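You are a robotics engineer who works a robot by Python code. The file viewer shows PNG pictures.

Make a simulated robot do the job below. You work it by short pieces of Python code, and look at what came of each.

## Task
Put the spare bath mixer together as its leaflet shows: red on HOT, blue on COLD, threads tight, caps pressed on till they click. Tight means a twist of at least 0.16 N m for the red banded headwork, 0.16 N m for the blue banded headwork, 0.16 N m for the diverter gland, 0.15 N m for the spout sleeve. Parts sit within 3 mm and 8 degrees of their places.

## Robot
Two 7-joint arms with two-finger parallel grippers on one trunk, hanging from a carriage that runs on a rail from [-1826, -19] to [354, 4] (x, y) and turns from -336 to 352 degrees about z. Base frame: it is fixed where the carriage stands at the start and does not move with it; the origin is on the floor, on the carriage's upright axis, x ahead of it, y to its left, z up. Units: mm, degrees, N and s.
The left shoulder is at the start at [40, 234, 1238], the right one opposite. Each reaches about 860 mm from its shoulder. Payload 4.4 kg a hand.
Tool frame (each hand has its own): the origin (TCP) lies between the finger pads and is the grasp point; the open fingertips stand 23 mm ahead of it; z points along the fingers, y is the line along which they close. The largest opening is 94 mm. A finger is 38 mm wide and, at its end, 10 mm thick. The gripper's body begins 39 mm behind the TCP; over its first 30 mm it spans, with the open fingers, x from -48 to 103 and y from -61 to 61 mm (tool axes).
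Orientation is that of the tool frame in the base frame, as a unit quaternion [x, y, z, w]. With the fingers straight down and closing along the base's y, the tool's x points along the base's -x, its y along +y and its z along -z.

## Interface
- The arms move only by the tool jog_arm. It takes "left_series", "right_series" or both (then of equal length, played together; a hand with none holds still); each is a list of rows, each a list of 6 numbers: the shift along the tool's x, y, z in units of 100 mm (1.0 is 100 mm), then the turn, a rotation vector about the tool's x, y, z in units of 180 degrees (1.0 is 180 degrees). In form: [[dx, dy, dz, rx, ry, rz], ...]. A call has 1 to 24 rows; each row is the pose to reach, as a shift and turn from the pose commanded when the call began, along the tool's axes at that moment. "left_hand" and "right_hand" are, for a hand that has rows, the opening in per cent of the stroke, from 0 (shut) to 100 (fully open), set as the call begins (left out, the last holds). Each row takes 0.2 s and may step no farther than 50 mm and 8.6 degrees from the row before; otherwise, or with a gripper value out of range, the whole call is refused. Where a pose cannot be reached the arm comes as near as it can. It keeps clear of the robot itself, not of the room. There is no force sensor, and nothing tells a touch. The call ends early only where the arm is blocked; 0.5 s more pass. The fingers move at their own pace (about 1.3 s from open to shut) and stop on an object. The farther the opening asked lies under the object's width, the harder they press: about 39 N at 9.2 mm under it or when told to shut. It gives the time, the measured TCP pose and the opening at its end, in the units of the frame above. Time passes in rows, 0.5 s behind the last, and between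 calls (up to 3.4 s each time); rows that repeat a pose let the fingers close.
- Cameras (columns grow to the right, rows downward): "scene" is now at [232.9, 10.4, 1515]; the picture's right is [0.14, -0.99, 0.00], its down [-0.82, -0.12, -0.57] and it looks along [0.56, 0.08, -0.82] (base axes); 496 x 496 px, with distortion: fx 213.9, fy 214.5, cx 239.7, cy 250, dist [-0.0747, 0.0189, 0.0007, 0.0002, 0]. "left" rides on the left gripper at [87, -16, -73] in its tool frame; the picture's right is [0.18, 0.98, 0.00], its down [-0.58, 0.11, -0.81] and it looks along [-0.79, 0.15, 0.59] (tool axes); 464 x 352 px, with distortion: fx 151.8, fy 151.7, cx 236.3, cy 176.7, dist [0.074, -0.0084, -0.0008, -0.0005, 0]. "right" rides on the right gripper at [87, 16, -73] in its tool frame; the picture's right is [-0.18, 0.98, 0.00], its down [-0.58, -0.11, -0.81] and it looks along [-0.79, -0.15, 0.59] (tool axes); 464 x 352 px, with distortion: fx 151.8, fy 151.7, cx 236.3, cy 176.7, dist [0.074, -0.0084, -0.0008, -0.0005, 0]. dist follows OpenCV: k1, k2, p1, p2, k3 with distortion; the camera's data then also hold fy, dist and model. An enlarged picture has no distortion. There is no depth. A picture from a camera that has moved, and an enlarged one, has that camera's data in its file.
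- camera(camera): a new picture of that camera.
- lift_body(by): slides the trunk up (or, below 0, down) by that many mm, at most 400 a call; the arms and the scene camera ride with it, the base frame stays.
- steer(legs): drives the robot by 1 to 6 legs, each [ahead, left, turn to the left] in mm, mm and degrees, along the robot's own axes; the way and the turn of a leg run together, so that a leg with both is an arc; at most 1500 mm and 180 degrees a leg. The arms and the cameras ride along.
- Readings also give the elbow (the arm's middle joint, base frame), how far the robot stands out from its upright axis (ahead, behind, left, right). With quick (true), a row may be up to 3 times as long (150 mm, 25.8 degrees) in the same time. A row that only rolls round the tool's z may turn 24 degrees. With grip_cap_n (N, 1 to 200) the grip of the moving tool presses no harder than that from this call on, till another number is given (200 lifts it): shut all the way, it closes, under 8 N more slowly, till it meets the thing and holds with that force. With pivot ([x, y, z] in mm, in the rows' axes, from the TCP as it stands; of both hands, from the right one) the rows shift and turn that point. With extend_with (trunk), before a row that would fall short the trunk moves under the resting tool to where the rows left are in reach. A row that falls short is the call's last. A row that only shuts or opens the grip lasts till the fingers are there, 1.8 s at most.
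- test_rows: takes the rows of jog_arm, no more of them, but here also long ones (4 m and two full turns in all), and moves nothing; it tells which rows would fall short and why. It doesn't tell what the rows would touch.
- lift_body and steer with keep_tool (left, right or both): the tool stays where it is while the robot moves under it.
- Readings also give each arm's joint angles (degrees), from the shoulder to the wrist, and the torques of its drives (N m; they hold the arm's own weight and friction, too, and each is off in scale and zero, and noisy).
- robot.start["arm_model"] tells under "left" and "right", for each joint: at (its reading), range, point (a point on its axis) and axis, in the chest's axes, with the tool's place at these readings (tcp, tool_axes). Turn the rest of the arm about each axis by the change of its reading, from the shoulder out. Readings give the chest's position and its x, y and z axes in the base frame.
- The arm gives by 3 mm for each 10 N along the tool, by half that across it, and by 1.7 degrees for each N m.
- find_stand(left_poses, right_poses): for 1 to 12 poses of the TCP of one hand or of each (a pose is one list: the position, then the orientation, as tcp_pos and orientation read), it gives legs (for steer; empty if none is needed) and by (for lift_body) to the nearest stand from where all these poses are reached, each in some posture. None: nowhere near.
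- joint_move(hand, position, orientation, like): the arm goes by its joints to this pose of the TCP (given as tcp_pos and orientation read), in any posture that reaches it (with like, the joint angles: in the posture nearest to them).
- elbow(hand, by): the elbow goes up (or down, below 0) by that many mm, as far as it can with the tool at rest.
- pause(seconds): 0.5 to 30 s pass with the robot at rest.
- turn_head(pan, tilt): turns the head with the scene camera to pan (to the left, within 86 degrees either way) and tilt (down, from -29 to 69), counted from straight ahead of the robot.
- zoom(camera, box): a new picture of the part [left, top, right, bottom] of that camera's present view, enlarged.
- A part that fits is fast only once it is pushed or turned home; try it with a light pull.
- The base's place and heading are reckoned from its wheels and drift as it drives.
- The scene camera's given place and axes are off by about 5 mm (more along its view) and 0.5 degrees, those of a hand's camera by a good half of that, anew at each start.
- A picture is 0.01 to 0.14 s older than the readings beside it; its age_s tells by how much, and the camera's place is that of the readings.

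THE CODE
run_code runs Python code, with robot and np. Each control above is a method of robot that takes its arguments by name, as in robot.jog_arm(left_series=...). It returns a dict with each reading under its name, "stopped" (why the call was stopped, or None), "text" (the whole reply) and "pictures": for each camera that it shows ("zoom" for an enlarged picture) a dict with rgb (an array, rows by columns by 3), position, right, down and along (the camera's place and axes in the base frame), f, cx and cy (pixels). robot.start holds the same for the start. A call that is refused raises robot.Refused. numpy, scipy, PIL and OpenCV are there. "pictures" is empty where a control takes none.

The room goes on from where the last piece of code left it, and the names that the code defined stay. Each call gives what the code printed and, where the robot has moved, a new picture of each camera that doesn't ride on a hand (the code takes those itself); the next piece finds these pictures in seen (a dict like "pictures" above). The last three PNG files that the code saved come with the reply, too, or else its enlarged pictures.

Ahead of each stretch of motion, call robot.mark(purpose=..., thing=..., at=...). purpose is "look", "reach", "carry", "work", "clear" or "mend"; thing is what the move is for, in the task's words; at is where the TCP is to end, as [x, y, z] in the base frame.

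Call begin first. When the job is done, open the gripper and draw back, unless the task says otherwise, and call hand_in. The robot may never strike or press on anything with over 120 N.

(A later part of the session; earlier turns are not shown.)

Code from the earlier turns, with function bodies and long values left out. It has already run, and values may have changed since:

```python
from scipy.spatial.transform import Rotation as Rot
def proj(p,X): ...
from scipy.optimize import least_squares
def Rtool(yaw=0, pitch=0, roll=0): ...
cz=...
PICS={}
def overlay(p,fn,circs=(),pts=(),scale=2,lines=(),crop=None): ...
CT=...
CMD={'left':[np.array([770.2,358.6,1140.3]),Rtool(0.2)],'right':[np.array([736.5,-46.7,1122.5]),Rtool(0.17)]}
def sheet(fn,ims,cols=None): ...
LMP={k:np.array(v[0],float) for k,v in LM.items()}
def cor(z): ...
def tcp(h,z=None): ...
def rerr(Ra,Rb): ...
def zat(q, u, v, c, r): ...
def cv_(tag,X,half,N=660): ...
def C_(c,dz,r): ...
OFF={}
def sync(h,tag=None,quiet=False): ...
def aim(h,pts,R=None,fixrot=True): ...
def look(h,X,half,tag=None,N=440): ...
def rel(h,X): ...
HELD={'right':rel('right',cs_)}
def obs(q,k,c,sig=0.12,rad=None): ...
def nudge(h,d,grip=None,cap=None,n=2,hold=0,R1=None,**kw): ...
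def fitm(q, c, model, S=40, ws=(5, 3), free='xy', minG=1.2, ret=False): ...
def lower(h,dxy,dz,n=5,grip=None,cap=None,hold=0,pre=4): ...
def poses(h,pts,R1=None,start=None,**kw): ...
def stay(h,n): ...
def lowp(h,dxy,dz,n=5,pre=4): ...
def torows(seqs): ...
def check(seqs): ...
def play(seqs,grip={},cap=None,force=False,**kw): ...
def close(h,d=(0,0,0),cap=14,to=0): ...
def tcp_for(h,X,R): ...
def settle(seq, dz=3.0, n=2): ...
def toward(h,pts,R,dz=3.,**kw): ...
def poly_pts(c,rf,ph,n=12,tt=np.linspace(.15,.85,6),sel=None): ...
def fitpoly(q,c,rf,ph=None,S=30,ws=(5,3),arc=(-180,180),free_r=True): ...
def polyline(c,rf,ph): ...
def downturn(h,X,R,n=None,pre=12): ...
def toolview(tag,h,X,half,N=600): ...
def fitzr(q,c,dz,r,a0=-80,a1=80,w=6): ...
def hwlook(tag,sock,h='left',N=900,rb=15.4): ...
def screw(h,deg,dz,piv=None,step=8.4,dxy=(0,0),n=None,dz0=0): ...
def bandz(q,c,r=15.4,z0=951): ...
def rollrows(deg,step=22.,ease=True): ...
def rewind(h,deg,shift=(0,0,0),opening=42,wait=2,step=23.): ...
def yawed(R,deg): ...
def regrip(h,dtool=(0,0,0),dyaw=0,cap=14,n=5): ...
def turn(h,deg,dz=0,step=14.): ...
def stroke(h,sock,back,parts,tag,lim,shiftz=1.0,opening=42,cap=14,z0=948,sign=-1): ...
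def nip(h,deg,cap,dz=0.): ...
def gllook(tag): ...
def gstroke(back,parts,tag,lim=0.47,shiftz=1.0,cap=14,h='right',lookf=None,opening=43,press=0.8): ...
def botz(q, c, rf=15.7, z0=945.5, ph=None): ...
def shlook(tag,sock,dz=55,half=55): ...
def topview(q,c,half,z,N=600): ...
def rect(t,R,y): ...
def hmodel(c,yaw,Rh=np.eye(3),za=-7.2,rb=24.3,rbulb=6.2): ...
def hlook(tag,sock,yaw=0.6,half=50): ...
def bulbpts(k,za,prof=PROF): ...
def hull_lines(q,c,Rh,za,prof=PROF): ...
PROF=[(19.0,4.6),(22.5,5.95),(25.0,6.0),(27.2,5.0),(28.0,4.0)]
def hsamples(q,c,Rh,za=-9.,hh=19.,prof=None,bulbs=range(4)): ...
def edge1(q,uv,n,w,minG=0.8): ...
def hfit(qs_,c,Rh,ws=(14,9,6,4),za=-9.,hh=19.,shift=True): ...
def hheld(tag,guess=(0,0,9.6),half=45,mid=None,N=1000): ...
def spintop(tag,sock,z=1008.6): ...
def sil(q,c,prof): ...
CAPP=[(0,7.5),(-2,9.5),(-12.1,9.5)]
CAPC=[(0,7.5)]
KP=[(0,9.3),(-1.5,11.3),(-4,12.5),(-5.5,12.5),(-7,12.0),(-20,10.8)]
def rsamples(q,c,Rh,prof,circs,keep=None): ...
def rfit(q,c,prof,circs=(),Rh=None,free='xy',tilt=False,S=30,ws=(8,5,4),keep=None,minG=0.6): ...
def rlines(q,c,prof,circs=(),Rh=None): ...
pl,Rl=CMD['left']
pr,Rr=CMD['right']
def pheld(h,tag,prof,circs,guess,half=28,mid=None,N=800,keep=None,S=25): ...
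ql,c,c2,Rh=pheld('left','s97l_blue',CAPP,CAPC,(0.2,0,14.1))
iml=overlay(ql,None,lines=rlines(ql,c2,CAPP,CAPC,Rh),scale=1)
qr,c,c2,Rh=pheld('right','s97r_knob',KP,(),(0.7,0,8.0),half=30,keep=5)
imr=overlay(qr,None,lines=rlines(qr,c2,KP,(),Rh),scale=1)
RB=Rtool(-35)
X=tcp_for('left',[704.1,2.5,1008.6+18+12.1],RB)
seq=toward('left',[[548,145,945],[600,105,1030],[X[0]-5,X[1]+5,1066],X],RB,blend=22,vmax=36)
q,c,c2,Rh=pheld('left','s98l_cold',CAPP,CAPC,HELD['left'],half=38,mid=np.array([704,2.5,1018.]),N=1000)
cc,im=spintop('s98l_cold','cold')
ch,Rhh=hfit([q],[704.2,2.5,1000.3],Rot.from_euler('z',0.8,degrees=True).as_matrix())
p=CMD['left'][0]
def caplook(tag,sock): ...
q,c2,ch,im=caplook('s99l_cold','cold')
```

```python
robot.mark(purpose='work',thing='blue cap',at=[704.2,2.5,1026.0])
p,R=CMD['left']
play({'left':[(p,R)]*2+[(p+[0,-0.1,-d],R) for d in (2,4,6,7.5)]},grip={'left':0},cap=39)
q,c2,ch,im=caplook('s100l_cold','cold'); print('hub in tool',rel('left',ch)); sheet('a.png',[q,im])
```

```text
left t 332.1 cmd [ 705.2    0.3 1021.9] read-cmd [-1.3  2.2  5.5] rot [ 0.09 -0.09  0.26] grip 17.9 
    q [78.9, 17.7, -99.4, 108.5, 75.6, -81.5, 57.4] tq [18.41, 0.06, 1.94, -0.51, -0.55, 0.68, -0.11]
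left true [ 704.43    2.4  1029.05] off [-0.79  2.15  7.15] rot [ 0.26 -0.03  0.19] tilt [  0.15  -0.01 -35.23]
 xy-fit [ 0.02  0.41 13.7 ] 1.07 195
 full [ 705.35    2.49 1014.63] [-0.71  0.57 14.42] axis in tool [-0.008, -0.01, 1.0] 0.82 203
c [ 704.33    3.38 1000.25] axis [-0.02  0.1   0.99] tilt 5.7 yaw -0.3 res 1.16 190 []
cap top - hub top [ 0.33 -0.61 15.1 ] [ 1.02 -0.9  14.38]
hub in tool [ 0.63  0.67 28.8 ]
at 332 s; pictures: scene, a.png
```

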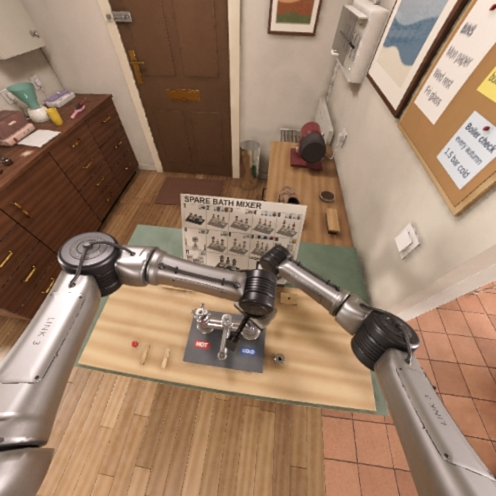

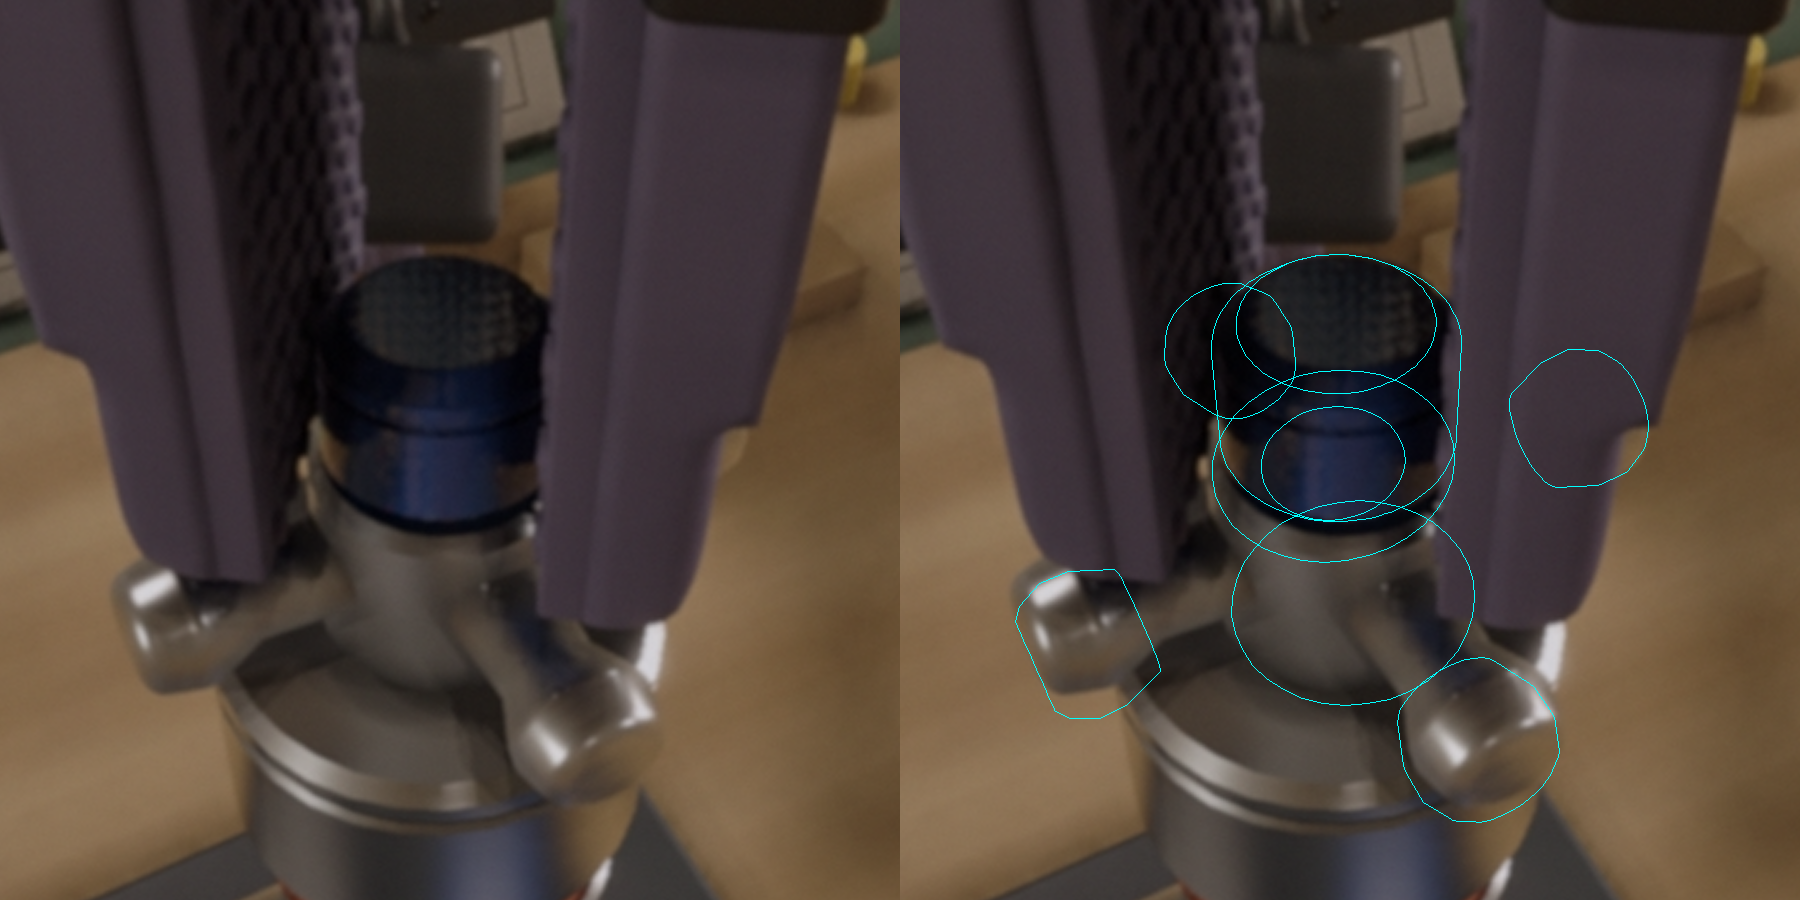

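```python
import cv2
def tv(tag,h='left',X=(0,0,26),half=34,N=900): return toolview(tag,h,np.array(X,float),half,N)
def shift(qa,qb,box,m=40):
    x0,y0,x1,y1=box; g=lambda q: cv2.GaussianBlur(cv2.cvtColor(q['rgb'],cv2.COLOR_RGB2GRAY).astype(np.float32),(0,0),1.2)
    A=g(qa)[y0:y1,x0:x1]; B=g(qb)[max(y0-m,0):y1+m,max(x0-m,0):x1+m]; r=cv2.matchTemplate(B,A,cv2.TM_CCOEFF_NORMED); j,i=np.unravel_index(r.argmax(),r.shape)
    def sub(a,b,c): return 0.5*(a-c)/(a-2*b+c)
    try: dx=sub(r[j,i-1],r[j,i],r[j,i+1]); dy=sub(r[j-1,i],r[j,i],r[j+1,i])
    except IndexError: dx=dy=0
    return np.round([i+dx+max(x0-m,0)-x0,j+dy+max(y0-m,0)-y0,r.max()],2)
p,R=CMD['left']
play({'left':[(p+[0,0,-d],R) for d in (1.5,3,4.2)]})
sync('left'); look('left',np.r_[LMP['cold'][:2],1002.],36,'s101l_cold',900)
T=[tv(k) for k in ('s99l_cold','s100l_cold','s101l_cold')]
print('px/mm z',proj(T[0],np.array([15,0,31.]))-proj(T[0],np.array([15,0,30.])))
for t_ in T[1:]: print('cap',shift(T[0],t_,(350,250,540,460)),'shroud',shift(T[0],t_,(250,700,520,860)),'bulb',shift(T[0],t_,(500,660,680,830)))
sheet('a.png',[t_['rgb'][200:900,100:750] for t_ in T])
```

```text
left t 333.0 cmd [ 705.2    0.3 1017.7] read-cmd [-0.8  1.   9.4] rot [0.05 0.17 0.15] grip 17.9 
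    q [78.7, 17.7, -99.3, 108.3, 75.7, -81.4, 57.0] tq [16.83, 0.93, 0.55, -2.25, -0.9, 0.67, -0.11]
left true [ 704.57    2.47 1026.57] off [-0.65  2.22  8.87] rot [0.16 0.21 0.12] tilt [ -0.02   0.2  -35.3 ]
px/mm z [0.18 8.3 ]
cap [ 1.27 -0.98  0.93] shroud [-1.42 -5.83  0.99] bulb [-0.18 -9.05  0.99]
cap [5.56 3.23 0.71] shroud [ -3.7  -18.22   0.99] bulb [ -0.21 -21.13   0.96]
at 333 s; pictures: scene, a.png
```

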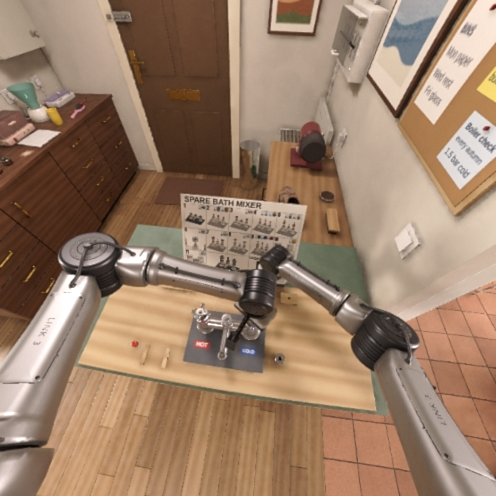

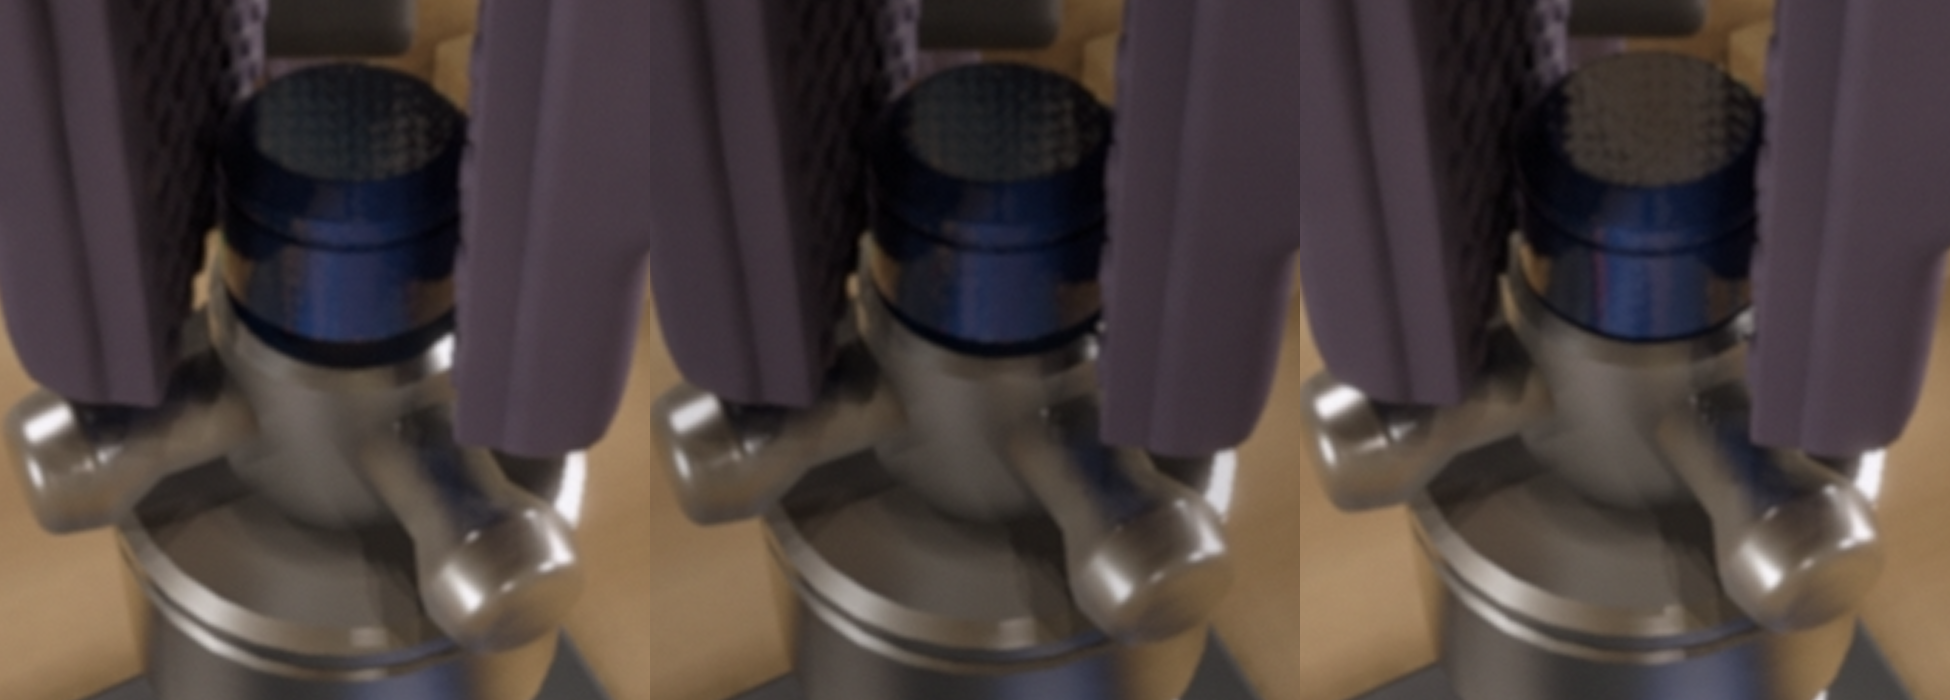

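```python
p,R=CMD['left']
robot.mark(purpose='work',thing='blue cap (light pull)',at=[704.4,2.4,1026.5])
play({'left':[(p+[0,0,d],R) for d in (4,8,10.5,12.0)]})
sync('left'); look('left',np.r_[LMP['cold'][:2],1002.],36,'s102l_cold',900)
T.append(tv('s102l_cold'))
t_=T[-1]; print('cap',shift(T[2],t_,(350,250,540,460)),'shroud',shift(T[2],t_,(250,690,520,850)),'bulb',shift(T[2],t_,(500,640,680,810)))
sheet('a.png',[t_['rgb'][200:900,100:750] for t_ in T[2:]])
```

```text
left t 334.2 cmd [ 705.2    0.3 1029.7] read-cmd [-0.   1.4 -0.2] rot [0.16 0.13 0.15] grip 17.7 
    q [78.9, 17.8, -99.1, 108.4, 76.0, -81.7, 57.0] tq [27.24, -0.22, 6.61, 2.45, -0.18, -0.14, -0.07]
left true [ 704.27    2.32 1029.51] off [-0.95  2.07 -0.19] rot [0.06 0.16 0.32] tilt [ -0.1    0.11 -35.11]
cap [-0.56 -0.06  0.96] shroud [ 5.85 21.91  0.98] bulb [ 1.88 25.78  0.96]
at 334 s; pictures: scene, a.png
```

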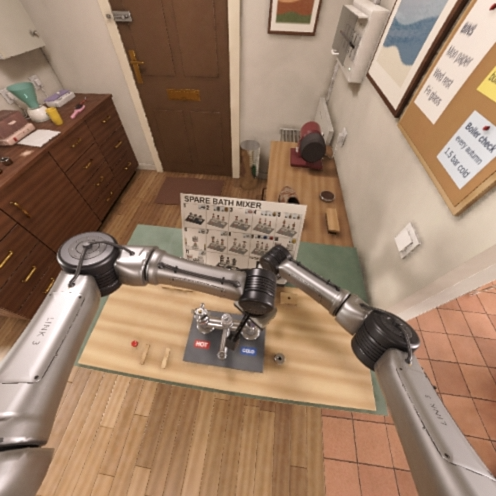

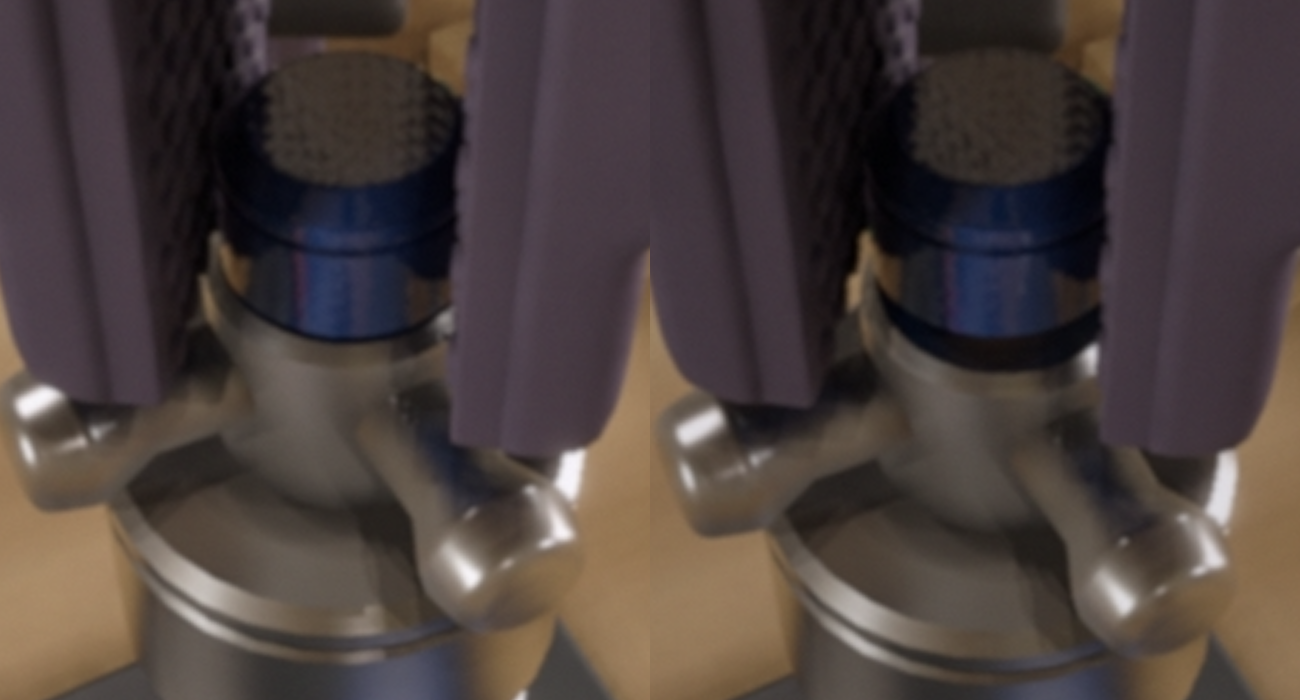

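```python
p,R=CMD['left']
robot.mark(purpose='work',thing='blue cap (lift clear to press again)',at=[704.3,2.3,1044.0])
play({'left':[(p+[0,0,d],R) for d in (4,10,14)]})
q,c,c2,Rh=pheld('left','s103l_cold',CAPP,CAPC,HELD['left'],half=36,mid=np.array([704,2.5,1012.]),N=1000)
ch,Rhh=hfit([q],[704.2,2.5,1000.3],Rot.from_euler('z',0.8,degrees=True).as_matrix()); print(c-ch,c2-ch)
sheet('a.png',[overlay(q,None,lines=rlines(q,c2,CAPP,CAPC,Rh)+hull_lines(q,ch,Rhh,-9,PROF),scale=0.9),overlay(q,None,scale=0.9)])
Z=[toolview(k,'left',np.array([0,0,20.]),16,600) for k in ('s97l_blue','s98l_cold','s99l_cold','s100l_cold','s101l_cold','s103l_cold')]
sheet('b.png',[np.clip((z['rgb']/255.)**0.55*255,0,255).astype(np.uint8) for z in Z],3)
```

```text
left t 335.0 cmd [ 705.2    0.3 1043.7] read-cmd [-0.5  1.2 -1.4] rot [ 0.23 -0.01  0.15] grip 17.7 
    q [80.0, 17.8, -98.2, 109.1, 77.2, -82.7, 57.4] tq [25.76, -0.05, 5.71, 3.46, 0.09, 0.06, -0.09]
left true [ 703.81    1.6  1043.61] off [-1.41  1.35 -0.09] rot [0.29 0.13 0.17] tilt [  0.13   0.15 -35.26]
 xy-fit [-1.4  0.6 13.7] 1.05 171
 full [ 704.76    1.37 1030.74] [-0.95  0.34 12.86] axis in tool [0.061, 0.011, 0.998] 1.01 211
c [ 703.77    2.48 1001.53] axis [ 0.03 -0.01  1.  ] tilt 1.7 yaw 0.1 res 0.96 272 []
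[ 1.51 -1.16 28.37] [ 0.99 -1.11 29.21]
at 335 s; pictures: scene, a.png, b.png
```

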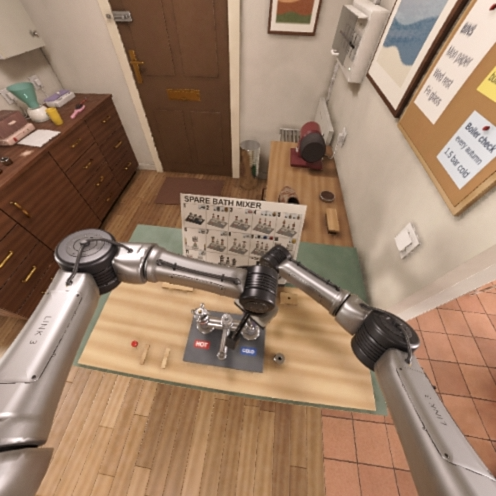

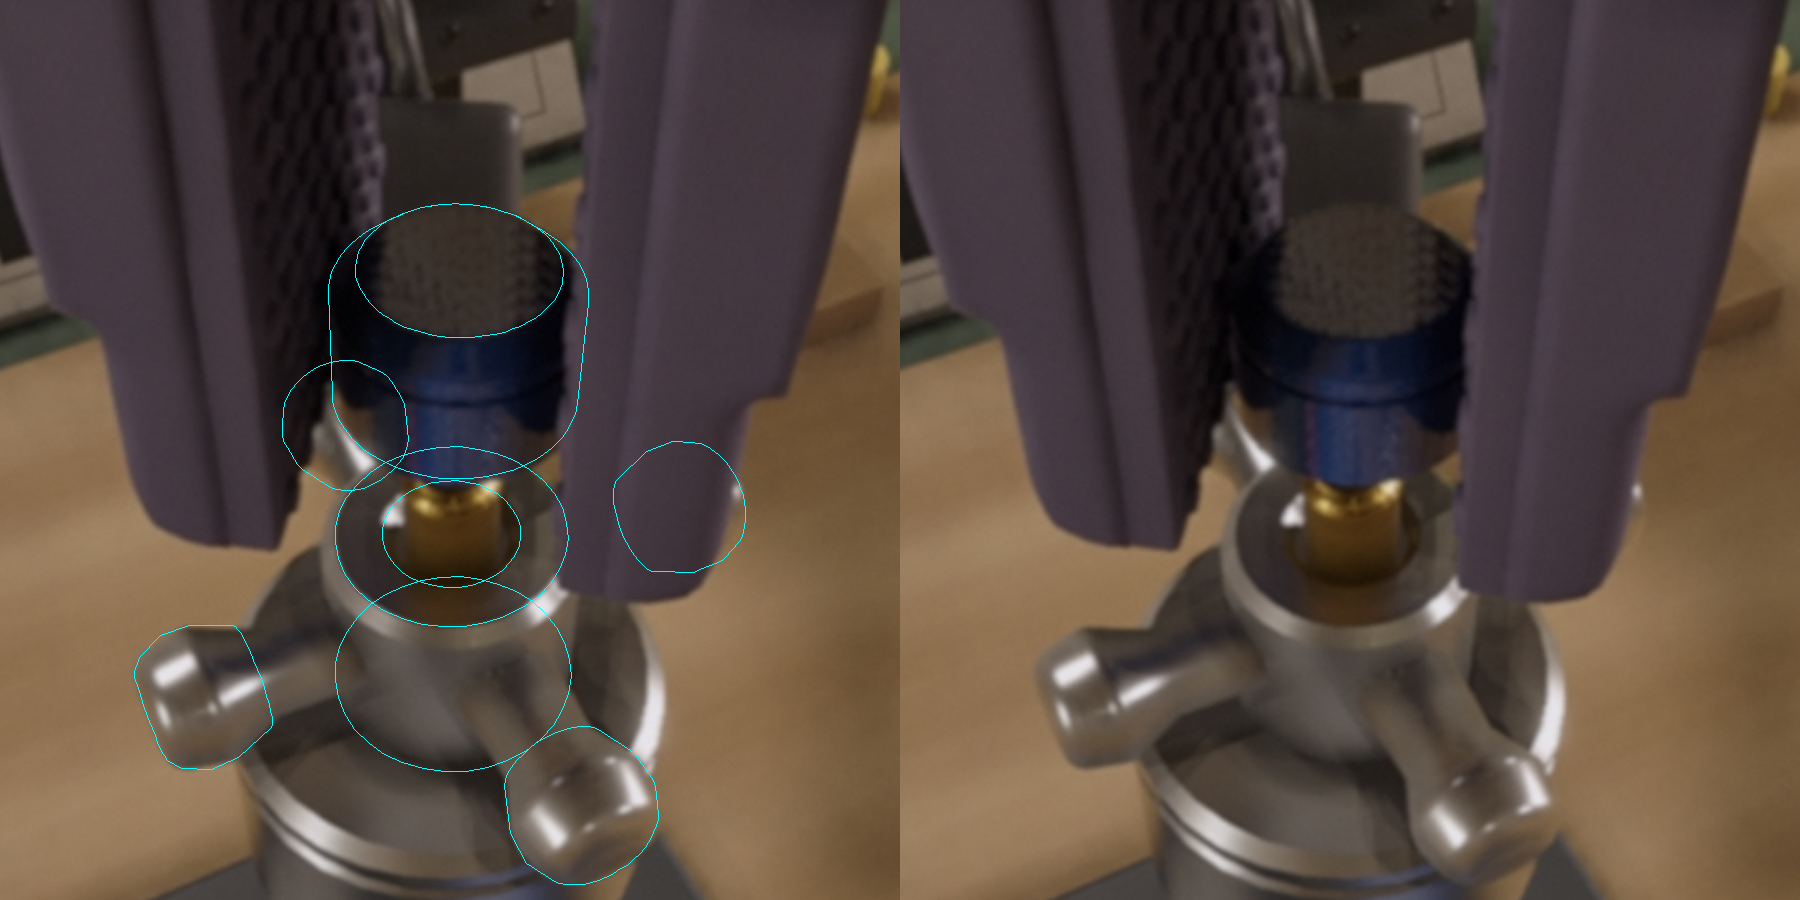

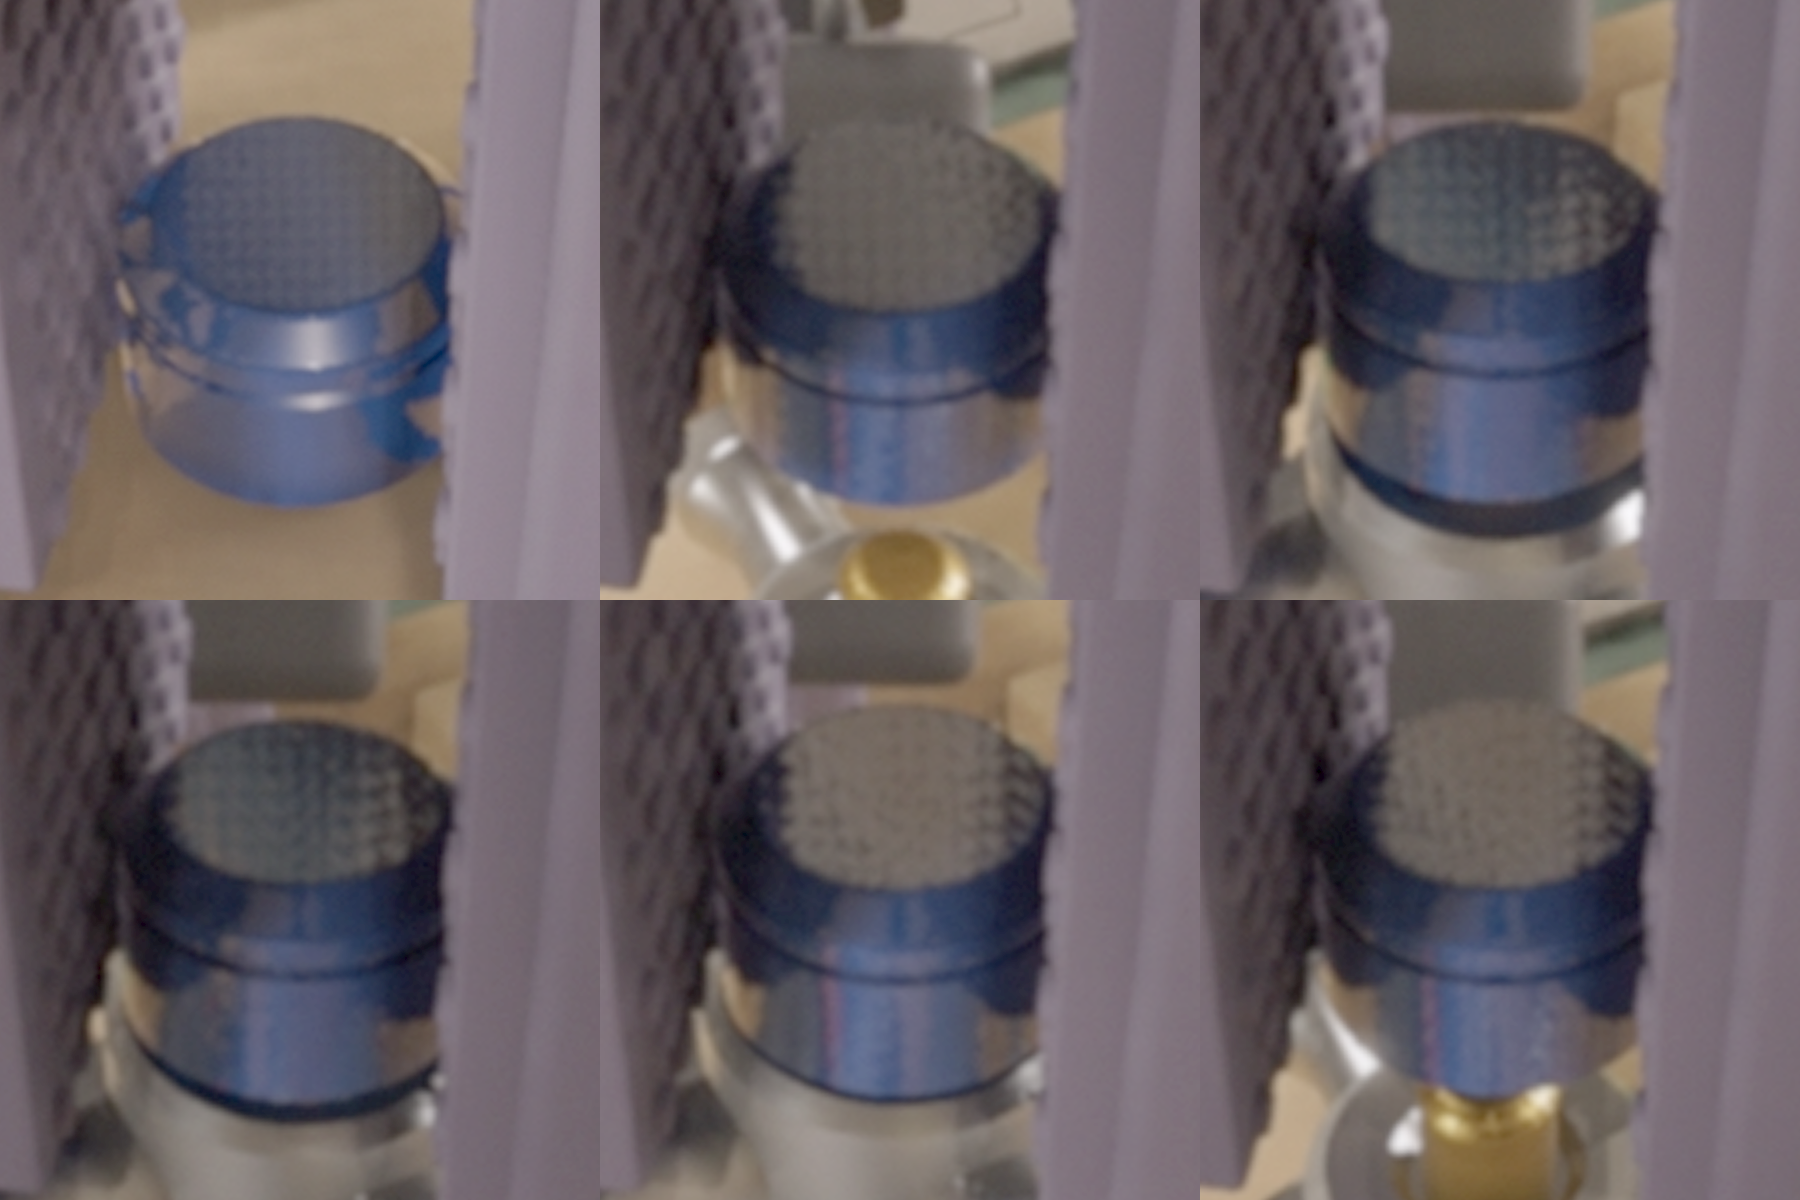

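```python
def fingermask(tag,h,P,half_open):
    # True where the line of sight to P (tool frame) is free of the fingers and the held part
    o=CT[h]['pos']; ok=np.ones(len(P),bool); s=np.linspace(0.35,1,90)[None,:,None]; Q=o+(P[:,None,:]-o)*s
    ax,ay,z=np.abs(Q[...,0]),np.abs(Q[...,1]),Q[...,2]
    hit=(ax<20)&(ay>half_open-1.2)&(ay<half_open+11+5*(z<8))&(z<24)
    return ~hit.any(1)
def stackfit(tag,h,c0,half_open=9.3,held=(0,0,13,26.5,10.5),yawh=0.8,ws=(12,8,5,4),show=True):
    z=PICS[tag]; t,Rt=tcp(h,z); q=toolview(tag,h,np.array(c0,float)+[0,0,5],36,1000); Rh=Rt.T@Rot.from_euler('z',yawh,degrees=True).as_matrix(); c=np.array(c0,float)
    o=CT[h]['pos']
    for w in ws:
        L,n=hsamples(q,c,Rh); keepm=L[:,2]>-18; L,n=L[keepm],n[keepm]
        oo=Rh.T@(o-c); a0=np.arctan2(oo[1],oo[0]); a=a0+np.radians(np.arange(-42,42,1.5))
        for r,dz in ((18.95,-19.3),):
            A=np.c_[r*np.cos(a),r*np.sin(a),0*a+dz]; B=np.c_[r*np.cos(a+.01),r*np.sin(a+.01),0*a+dz]; d=proj(q,B@Rh.T+c)-proj(q,A@Rh.T+c); d/=np.linalg.norm(d,axis=1)[:,None]
            vis=np.abs(((np.degrees(a)+45)%90)-45)>20
            L=np.vstack([L,A[vis]]); n=np.vstack([n,np.c_[d[:,1],-d[:,0]][vis]])
        P=L@Rh.T+c; m=fingermask(tag,h,P,half_open)
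        if held is not None:
            Q=o+(P[:,None,:]-o)*np.linspace(0.6,1,80)[None,:,None]; m&=~((np.hypot(Q[...,0]-held[0],Q[...,1]-held[1])<held[4])&(Q[...,2]>held[2])&(Q[...,2]<held[3])).any(1)
        m&=(P[:,0]>c[0]-12)
        L,n=L[m],n[m]; e,ok=edge1(q,proj(q,L@Rh.T+c),n,w,0.6); L,n,e=L[ok],n[ok],e[ok]
        s=least_squares(lambda x:((proj(q,L@Rh.T+x)-e)*n).sum(1),c,loss='cauchy',f_scale=1.2); c=s.x
    J=s.jac; sd=np.sqrt(np.diag(np.linalg.inv(J.T@J)))*np.median(np.abs(s.fun))*3
    print(tag,'hub top in tool',c,'sd',sd,'res',np.median(np.abs(s.fun)).round(2),len(L))
    return c,Rh,overlay(q,None,pts=[e],lines=hull_lines(q,c,Rh,-9,PROF),scale=0.6)
ims=[]
for tag,zz in (('s98l_cold',52.6),('s99l_cold',28.6),('s100l_cold',27.6),('s101l_cold',26),('s102l_cold',29),('s103l_cold',42.8)):
    c,Rh,im=stackfit(tag,'left',(-0.3,0.2,zz)); ims.append(im)
sheet('a.png',ims,3)
```

```text
s98l_cold hub top in tool [-1.32  0.04 52.71] sd [0.13 0.05 0.23] res 1.01 246
s99l_cold hub top in tool [-0.28  0.01 28.56] sd [0.1  0.04 0.17] res 0.74 132
s100l_cold hub top in tool [-0.37  0.19 27.59] sd [0.13 0.06 0.22] res 0.88 110
s101l_cold hub top in tool [-0.33  0.28 25.87] sd [0.15 0.06 0.25] res 0.96 120
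s102l_cold hub top in tool [-0.04 -0.25 28.62] sd [0.15 0.05 0.25] res 0.98 142
s103l_cold hub top in tool [ 0.62  0.62 41.65] sd [0.15 0.06 0.26] res 1.06 204
at 335 s; pictures: a.png
```

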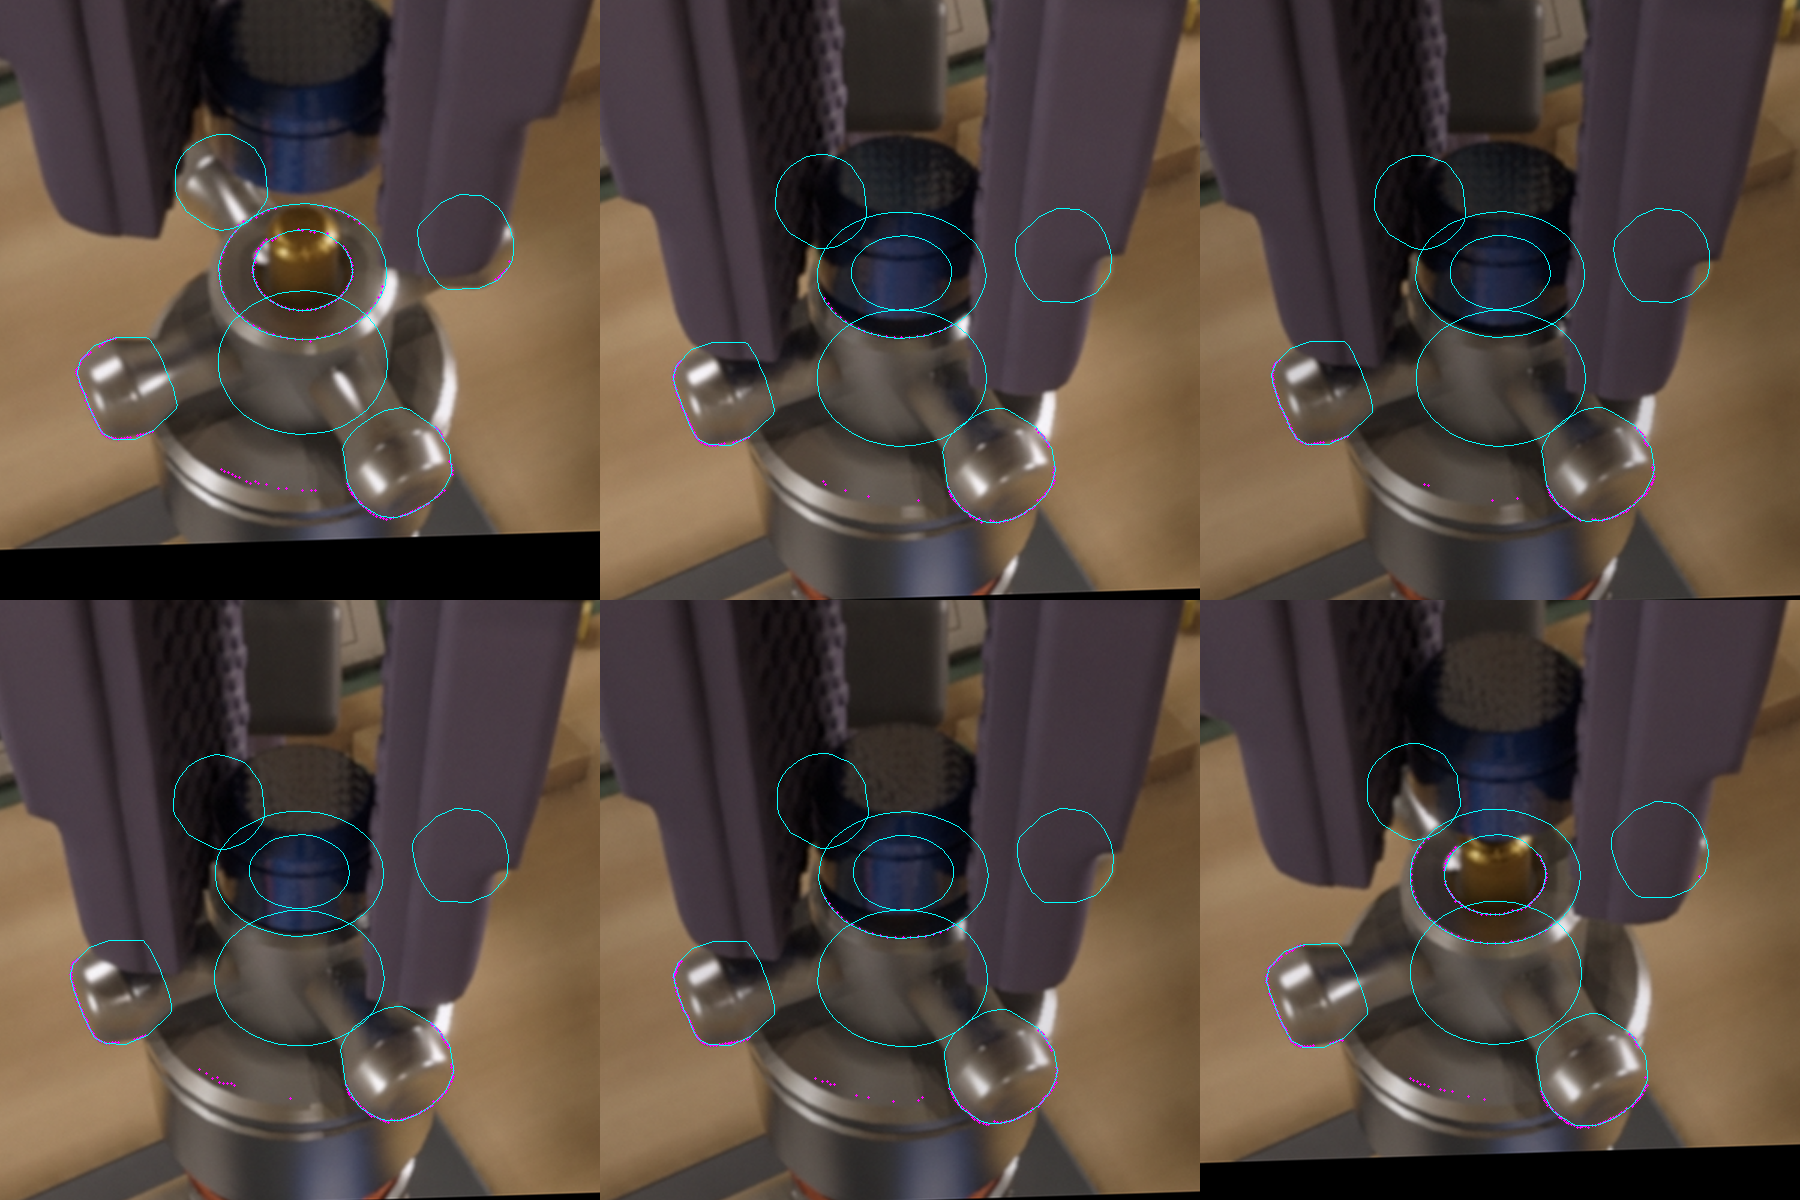

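```python
p,R=CMD['left']; d=R@np.array([0.7,0.25,0])
robot.mark(purpose='work',thing='blue cap',at=[703.8,2.6,1030.5])
play({'left':[(p+d+[0,0,-z],R) for z in (2,6,9,11,12.5)]})
sync('left'); look('left',np.r_[LMP['cold'][:2],1002.],36,'s104l_cold',900)
c,Rh,im=stackfit('s104l_cold','left',(-0.3,0.2,29.3))
def gam(z,g=0.55): return np.clip((z['rgb']/255.)**g*255,0,255).astype(np.uint8)
def cz(k,h='left',z=20.,half=16): return gam(toolview(k,h,np.array([0,0,z]),half,600))
sheet('a.png',[im,cz('s103l_cold'),cz('s104l_cold')])
```

```text
left t 336.3 cmd [ 704.8    0.9 1031.2] read-cmd [ 0.4  1.4 -0.7] rot [0.12 0.02 0.15] grip 17.7 
    q [78.9, 17.9, -98.8, 108.6, 75.9, -82.0, 57.1] tq [25.25, -0.98, 6.01, 3.51, 0.01, 0.18, -0.09]
left true [ 703.84    1.19 1030.25] off [-0.96  0.33 -0.95] rot [0.15 0.09 0.29] tilt [  0.01   0.07 -35.14]
Traceback (most recent call last):
  File "code152", line 4, in <module>
    sync('left'); look('left',np.r_[LMP['cold'][:2],1002.],36,'s104l_cold',900)
                  ~~~~^^^^^^^^^^^^^^^^^^^^^^^^^^^^^^^^^^^^^^^^^^^^^^^^^^^^^^^^^
  File "code21", line 16, in look
    z=rawzoom(h,X,half,cor(CUR[h]));
  File "code15", line 15, in rawzoom
    l=np.clip(c[0]-w/2,0,W-w); t=np.clip(c[1]-h/2,0,H-h); z=Z(name,[l,t,l+w,t+h]); z['cam']=name; return z
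                                                            ~^^^^^^^^^^^^^^^^^^^^
TypeError: 'list' object is not callable
at 336 s; pictures: scene
```

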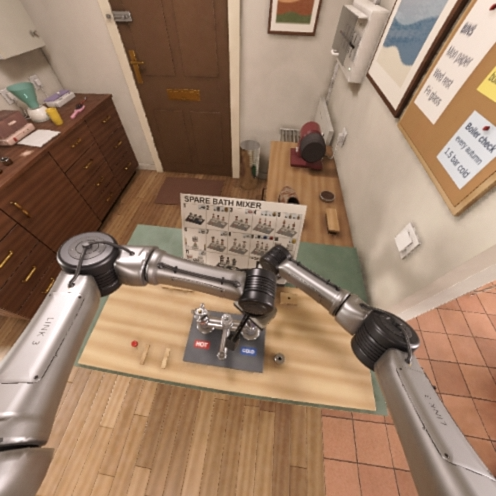

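```python
import linecache,re
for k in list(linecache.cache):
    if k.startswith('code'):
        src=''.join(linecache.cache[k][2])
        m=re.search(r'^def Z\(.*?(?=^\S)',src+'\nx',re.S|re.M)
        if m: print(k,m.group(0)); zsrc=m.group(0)
names=set()
for k in list(linecache.cache):
    if k.startswith('code'): names|=set(re.findall(r'^def (\w+)\(',''.join(linecache.cache[k][2]),re.M))
print('clobbered',[n for n in names if not callable(globals().get(n))])
```

```text
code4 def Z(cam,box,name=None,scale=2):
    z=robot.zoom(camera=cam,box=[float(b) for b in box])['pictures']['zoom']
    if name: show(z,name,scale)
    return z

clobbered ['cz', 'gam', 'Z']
at 336 s; pictures: none, as the robot has not moved
```

```python
exec(zsrc)
look('left',np.r_[LMP['cold'][:2],1002.],36,'s104l_cold',900)
c,Rh,im=stackfit('s104l_cold','left',(-0.3,0.2,29.3))
def gam(z,g=0.55): return np.clip((z['rgb']/255.)**g*255,0,255).astype(np.uint8)
def cz(k,h='left',z=20.,half=16): return gam(toolview(k,h,np.array([0,0,z]),half,600))
sheet('a.png',[im,cz('s103l_cold'),cz('s104l_cold')])
```

```text
s104l_cold hub top in tool [-0.34 -0.23 29.93] sd [0.14 0.06 0.23] res 0.99 133
at 336 s; pictures: a.png
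```

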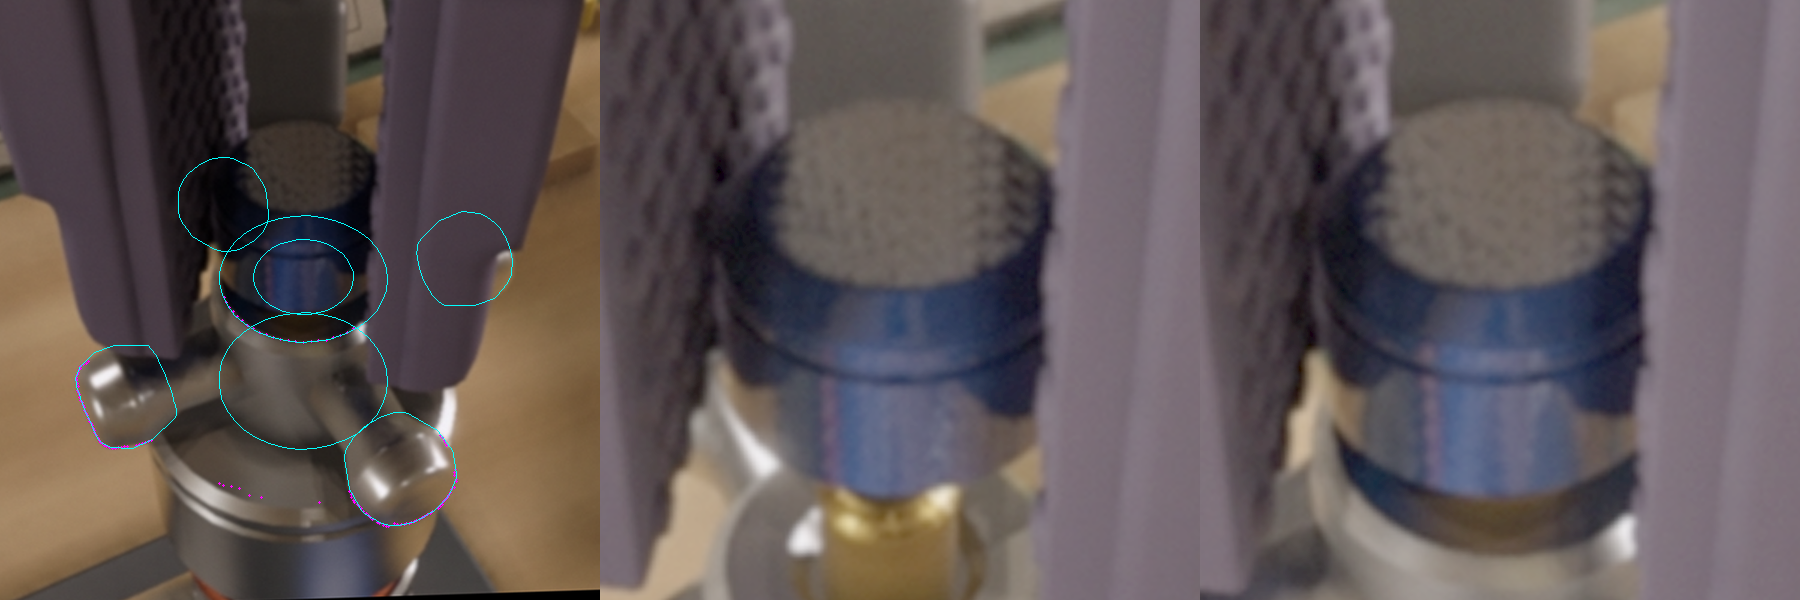

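```python
p,R=CMD['left']
robot.mark(purpose='mend',thing='blue cap (let it settle level on the spindle)',at=[703.8,2.4,1029.0])
play({'left':[(p+[0,0,-0.8],R),(p+[0,0,-1.5],R)]},grip={'left':25})
sync('left'); look('left',np.r_[LMP['cold'][:2],1002.],36,'s105l_cold',900)
c,Rh,im=stackfit('s105l_cold','left',(-0.3,0.2,28.5),half_open=12.5)
sheet('a.png',[im,cz('s104l_cold'),cz('s105l_cold')])
```

```text
left t 337.1 cmd [ 704.8    0.9 1029.7] read-cmd [ 0.   2.5 -0.9] rot [0.12 0.02 0.15] grip 25.0 
    q [78.8, 17.9, -98.9, 108.6, 75.8, -81.9, 57.1] tq [25.62, -1.12, 5.83, 3.43, 0.07, 0.09, -0.03]
left true [ 704.63    1.67 1029.89] off [-0.17  0.81  0.19] rot [0.17 0.12 0.19] tilt [  0.01   0.11 -35.24]
s105l_cold hub top in tool [-0.36 -0.09 28.95] sd [0.18 0.07 0.29] res 1.03 140
at 337 s; pictures: scene, a.png
```

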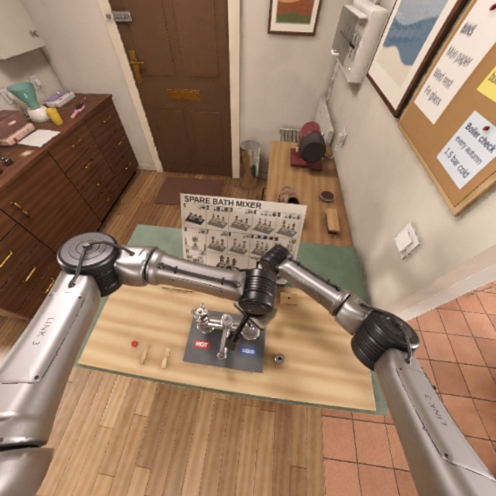

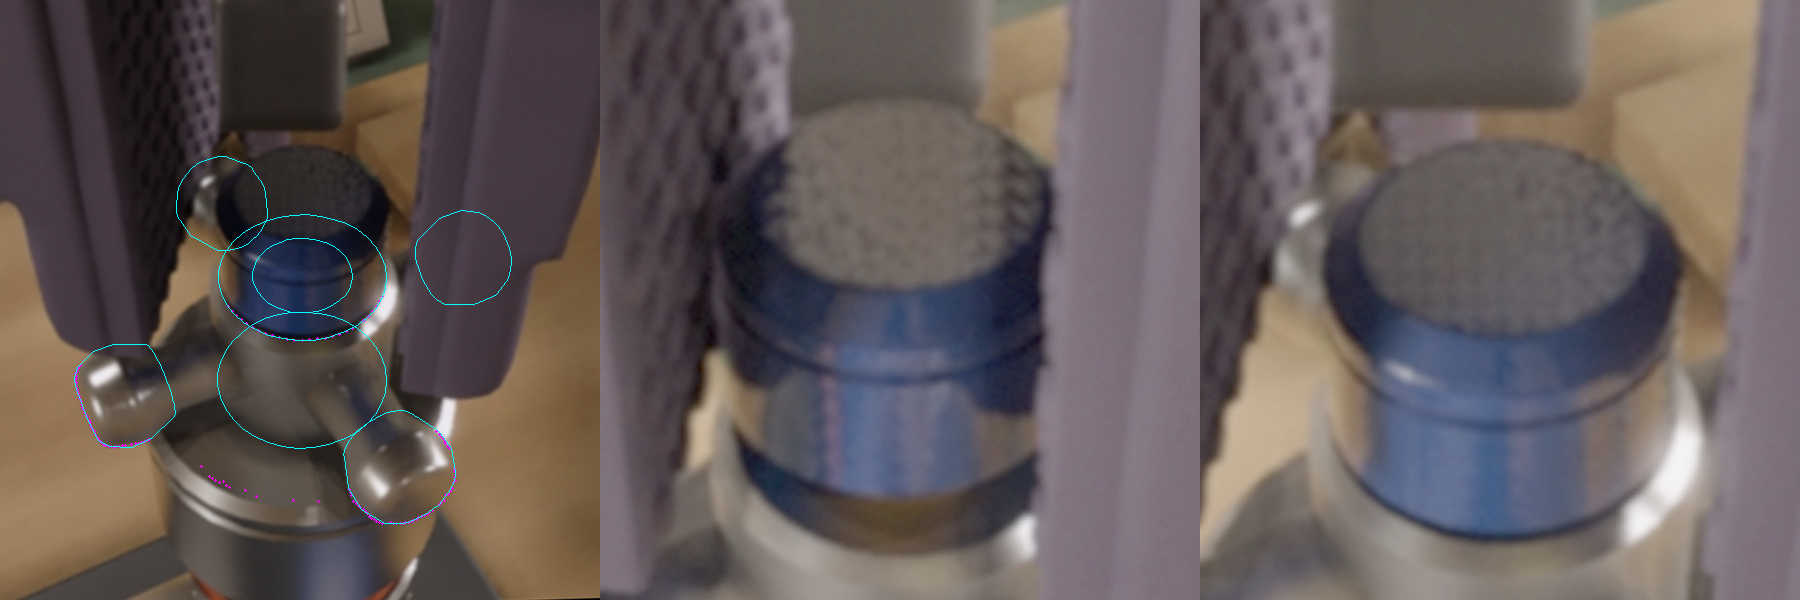

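```python
p,R=CMD['left']; g=p+R@np.array([-0.3,-0.3,2.6])
robot.mark(purpose='work',thing='blue cap',at=[704.2,2.2,1026.8])
play({'left':[(g,R)]*5},grip={'left':0},cap=39)
def snap(tag,sock,zz=26.3,ho=9.3):
    sync('left'); look('left',np.r_[LMP[sock][:2],1002.],36,tag,900); return stackfit(tag,'left',(-0.3,0.2,zz),half_open=ho)
snap('s106l_cold','cold'); G0=CMD['left'][0].copy()
play({'left':[(G0+[0,0,-z],R) for z in (3,6,9,11)]})
snap('s107l_cold','cold')
sheet('a.png',[cz('s105l_cold'),cz('s106l_cold'),cz('s107l_cold')])
```

```text
left t 338.2 cmd [ 704.9    0.4 1027.1] read-cmd [-0.7  2.   1. ] rot [0.12 0.02 0.15] grip 17.9 
    q [78.6, 17.9, -99.0, 108.5, 75.6, -81.8, 57.1] tq [25.13, -0.55, 5.62, 3.54, 0.08, 0.16, -0.09]
left true [ 704.92    1.8  1029.38] off [0.05 1.36 2.28] rot [0.06 0.04 0.17] tilt [ -0.07  -0.   -35.26]
s106l_cold hub top in tool [-0.42 -0.05 27.52] sd [0.13 0.06 0.23] res 0.87 117
left t 339.3 cmd [ 704.9    0.4 1016.1] read-cmd [0.2 1.7 9.2] rot [0.12 0.02 0.04] grip 17.9 
    q [78.9, 17.6, -99.8, 108.2, 75.8, -81.0, 57.0] tq [15.68, 0.67, 0.04, -2.35, -0.93, 0.8, -0.09]
left true [ 704.02    2.58 1026.72] off [-0.84  2.15 10.62] rot [0.04 0.16 0.1 ] tilt [ -0.12   0.11 -35.33]
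s107l_cold hub top in tool [-0.16  0.26 25.66] sd [0.08 0.03 0.14] res 0.55 110
at 339 s; pictures: scene, a.png
```

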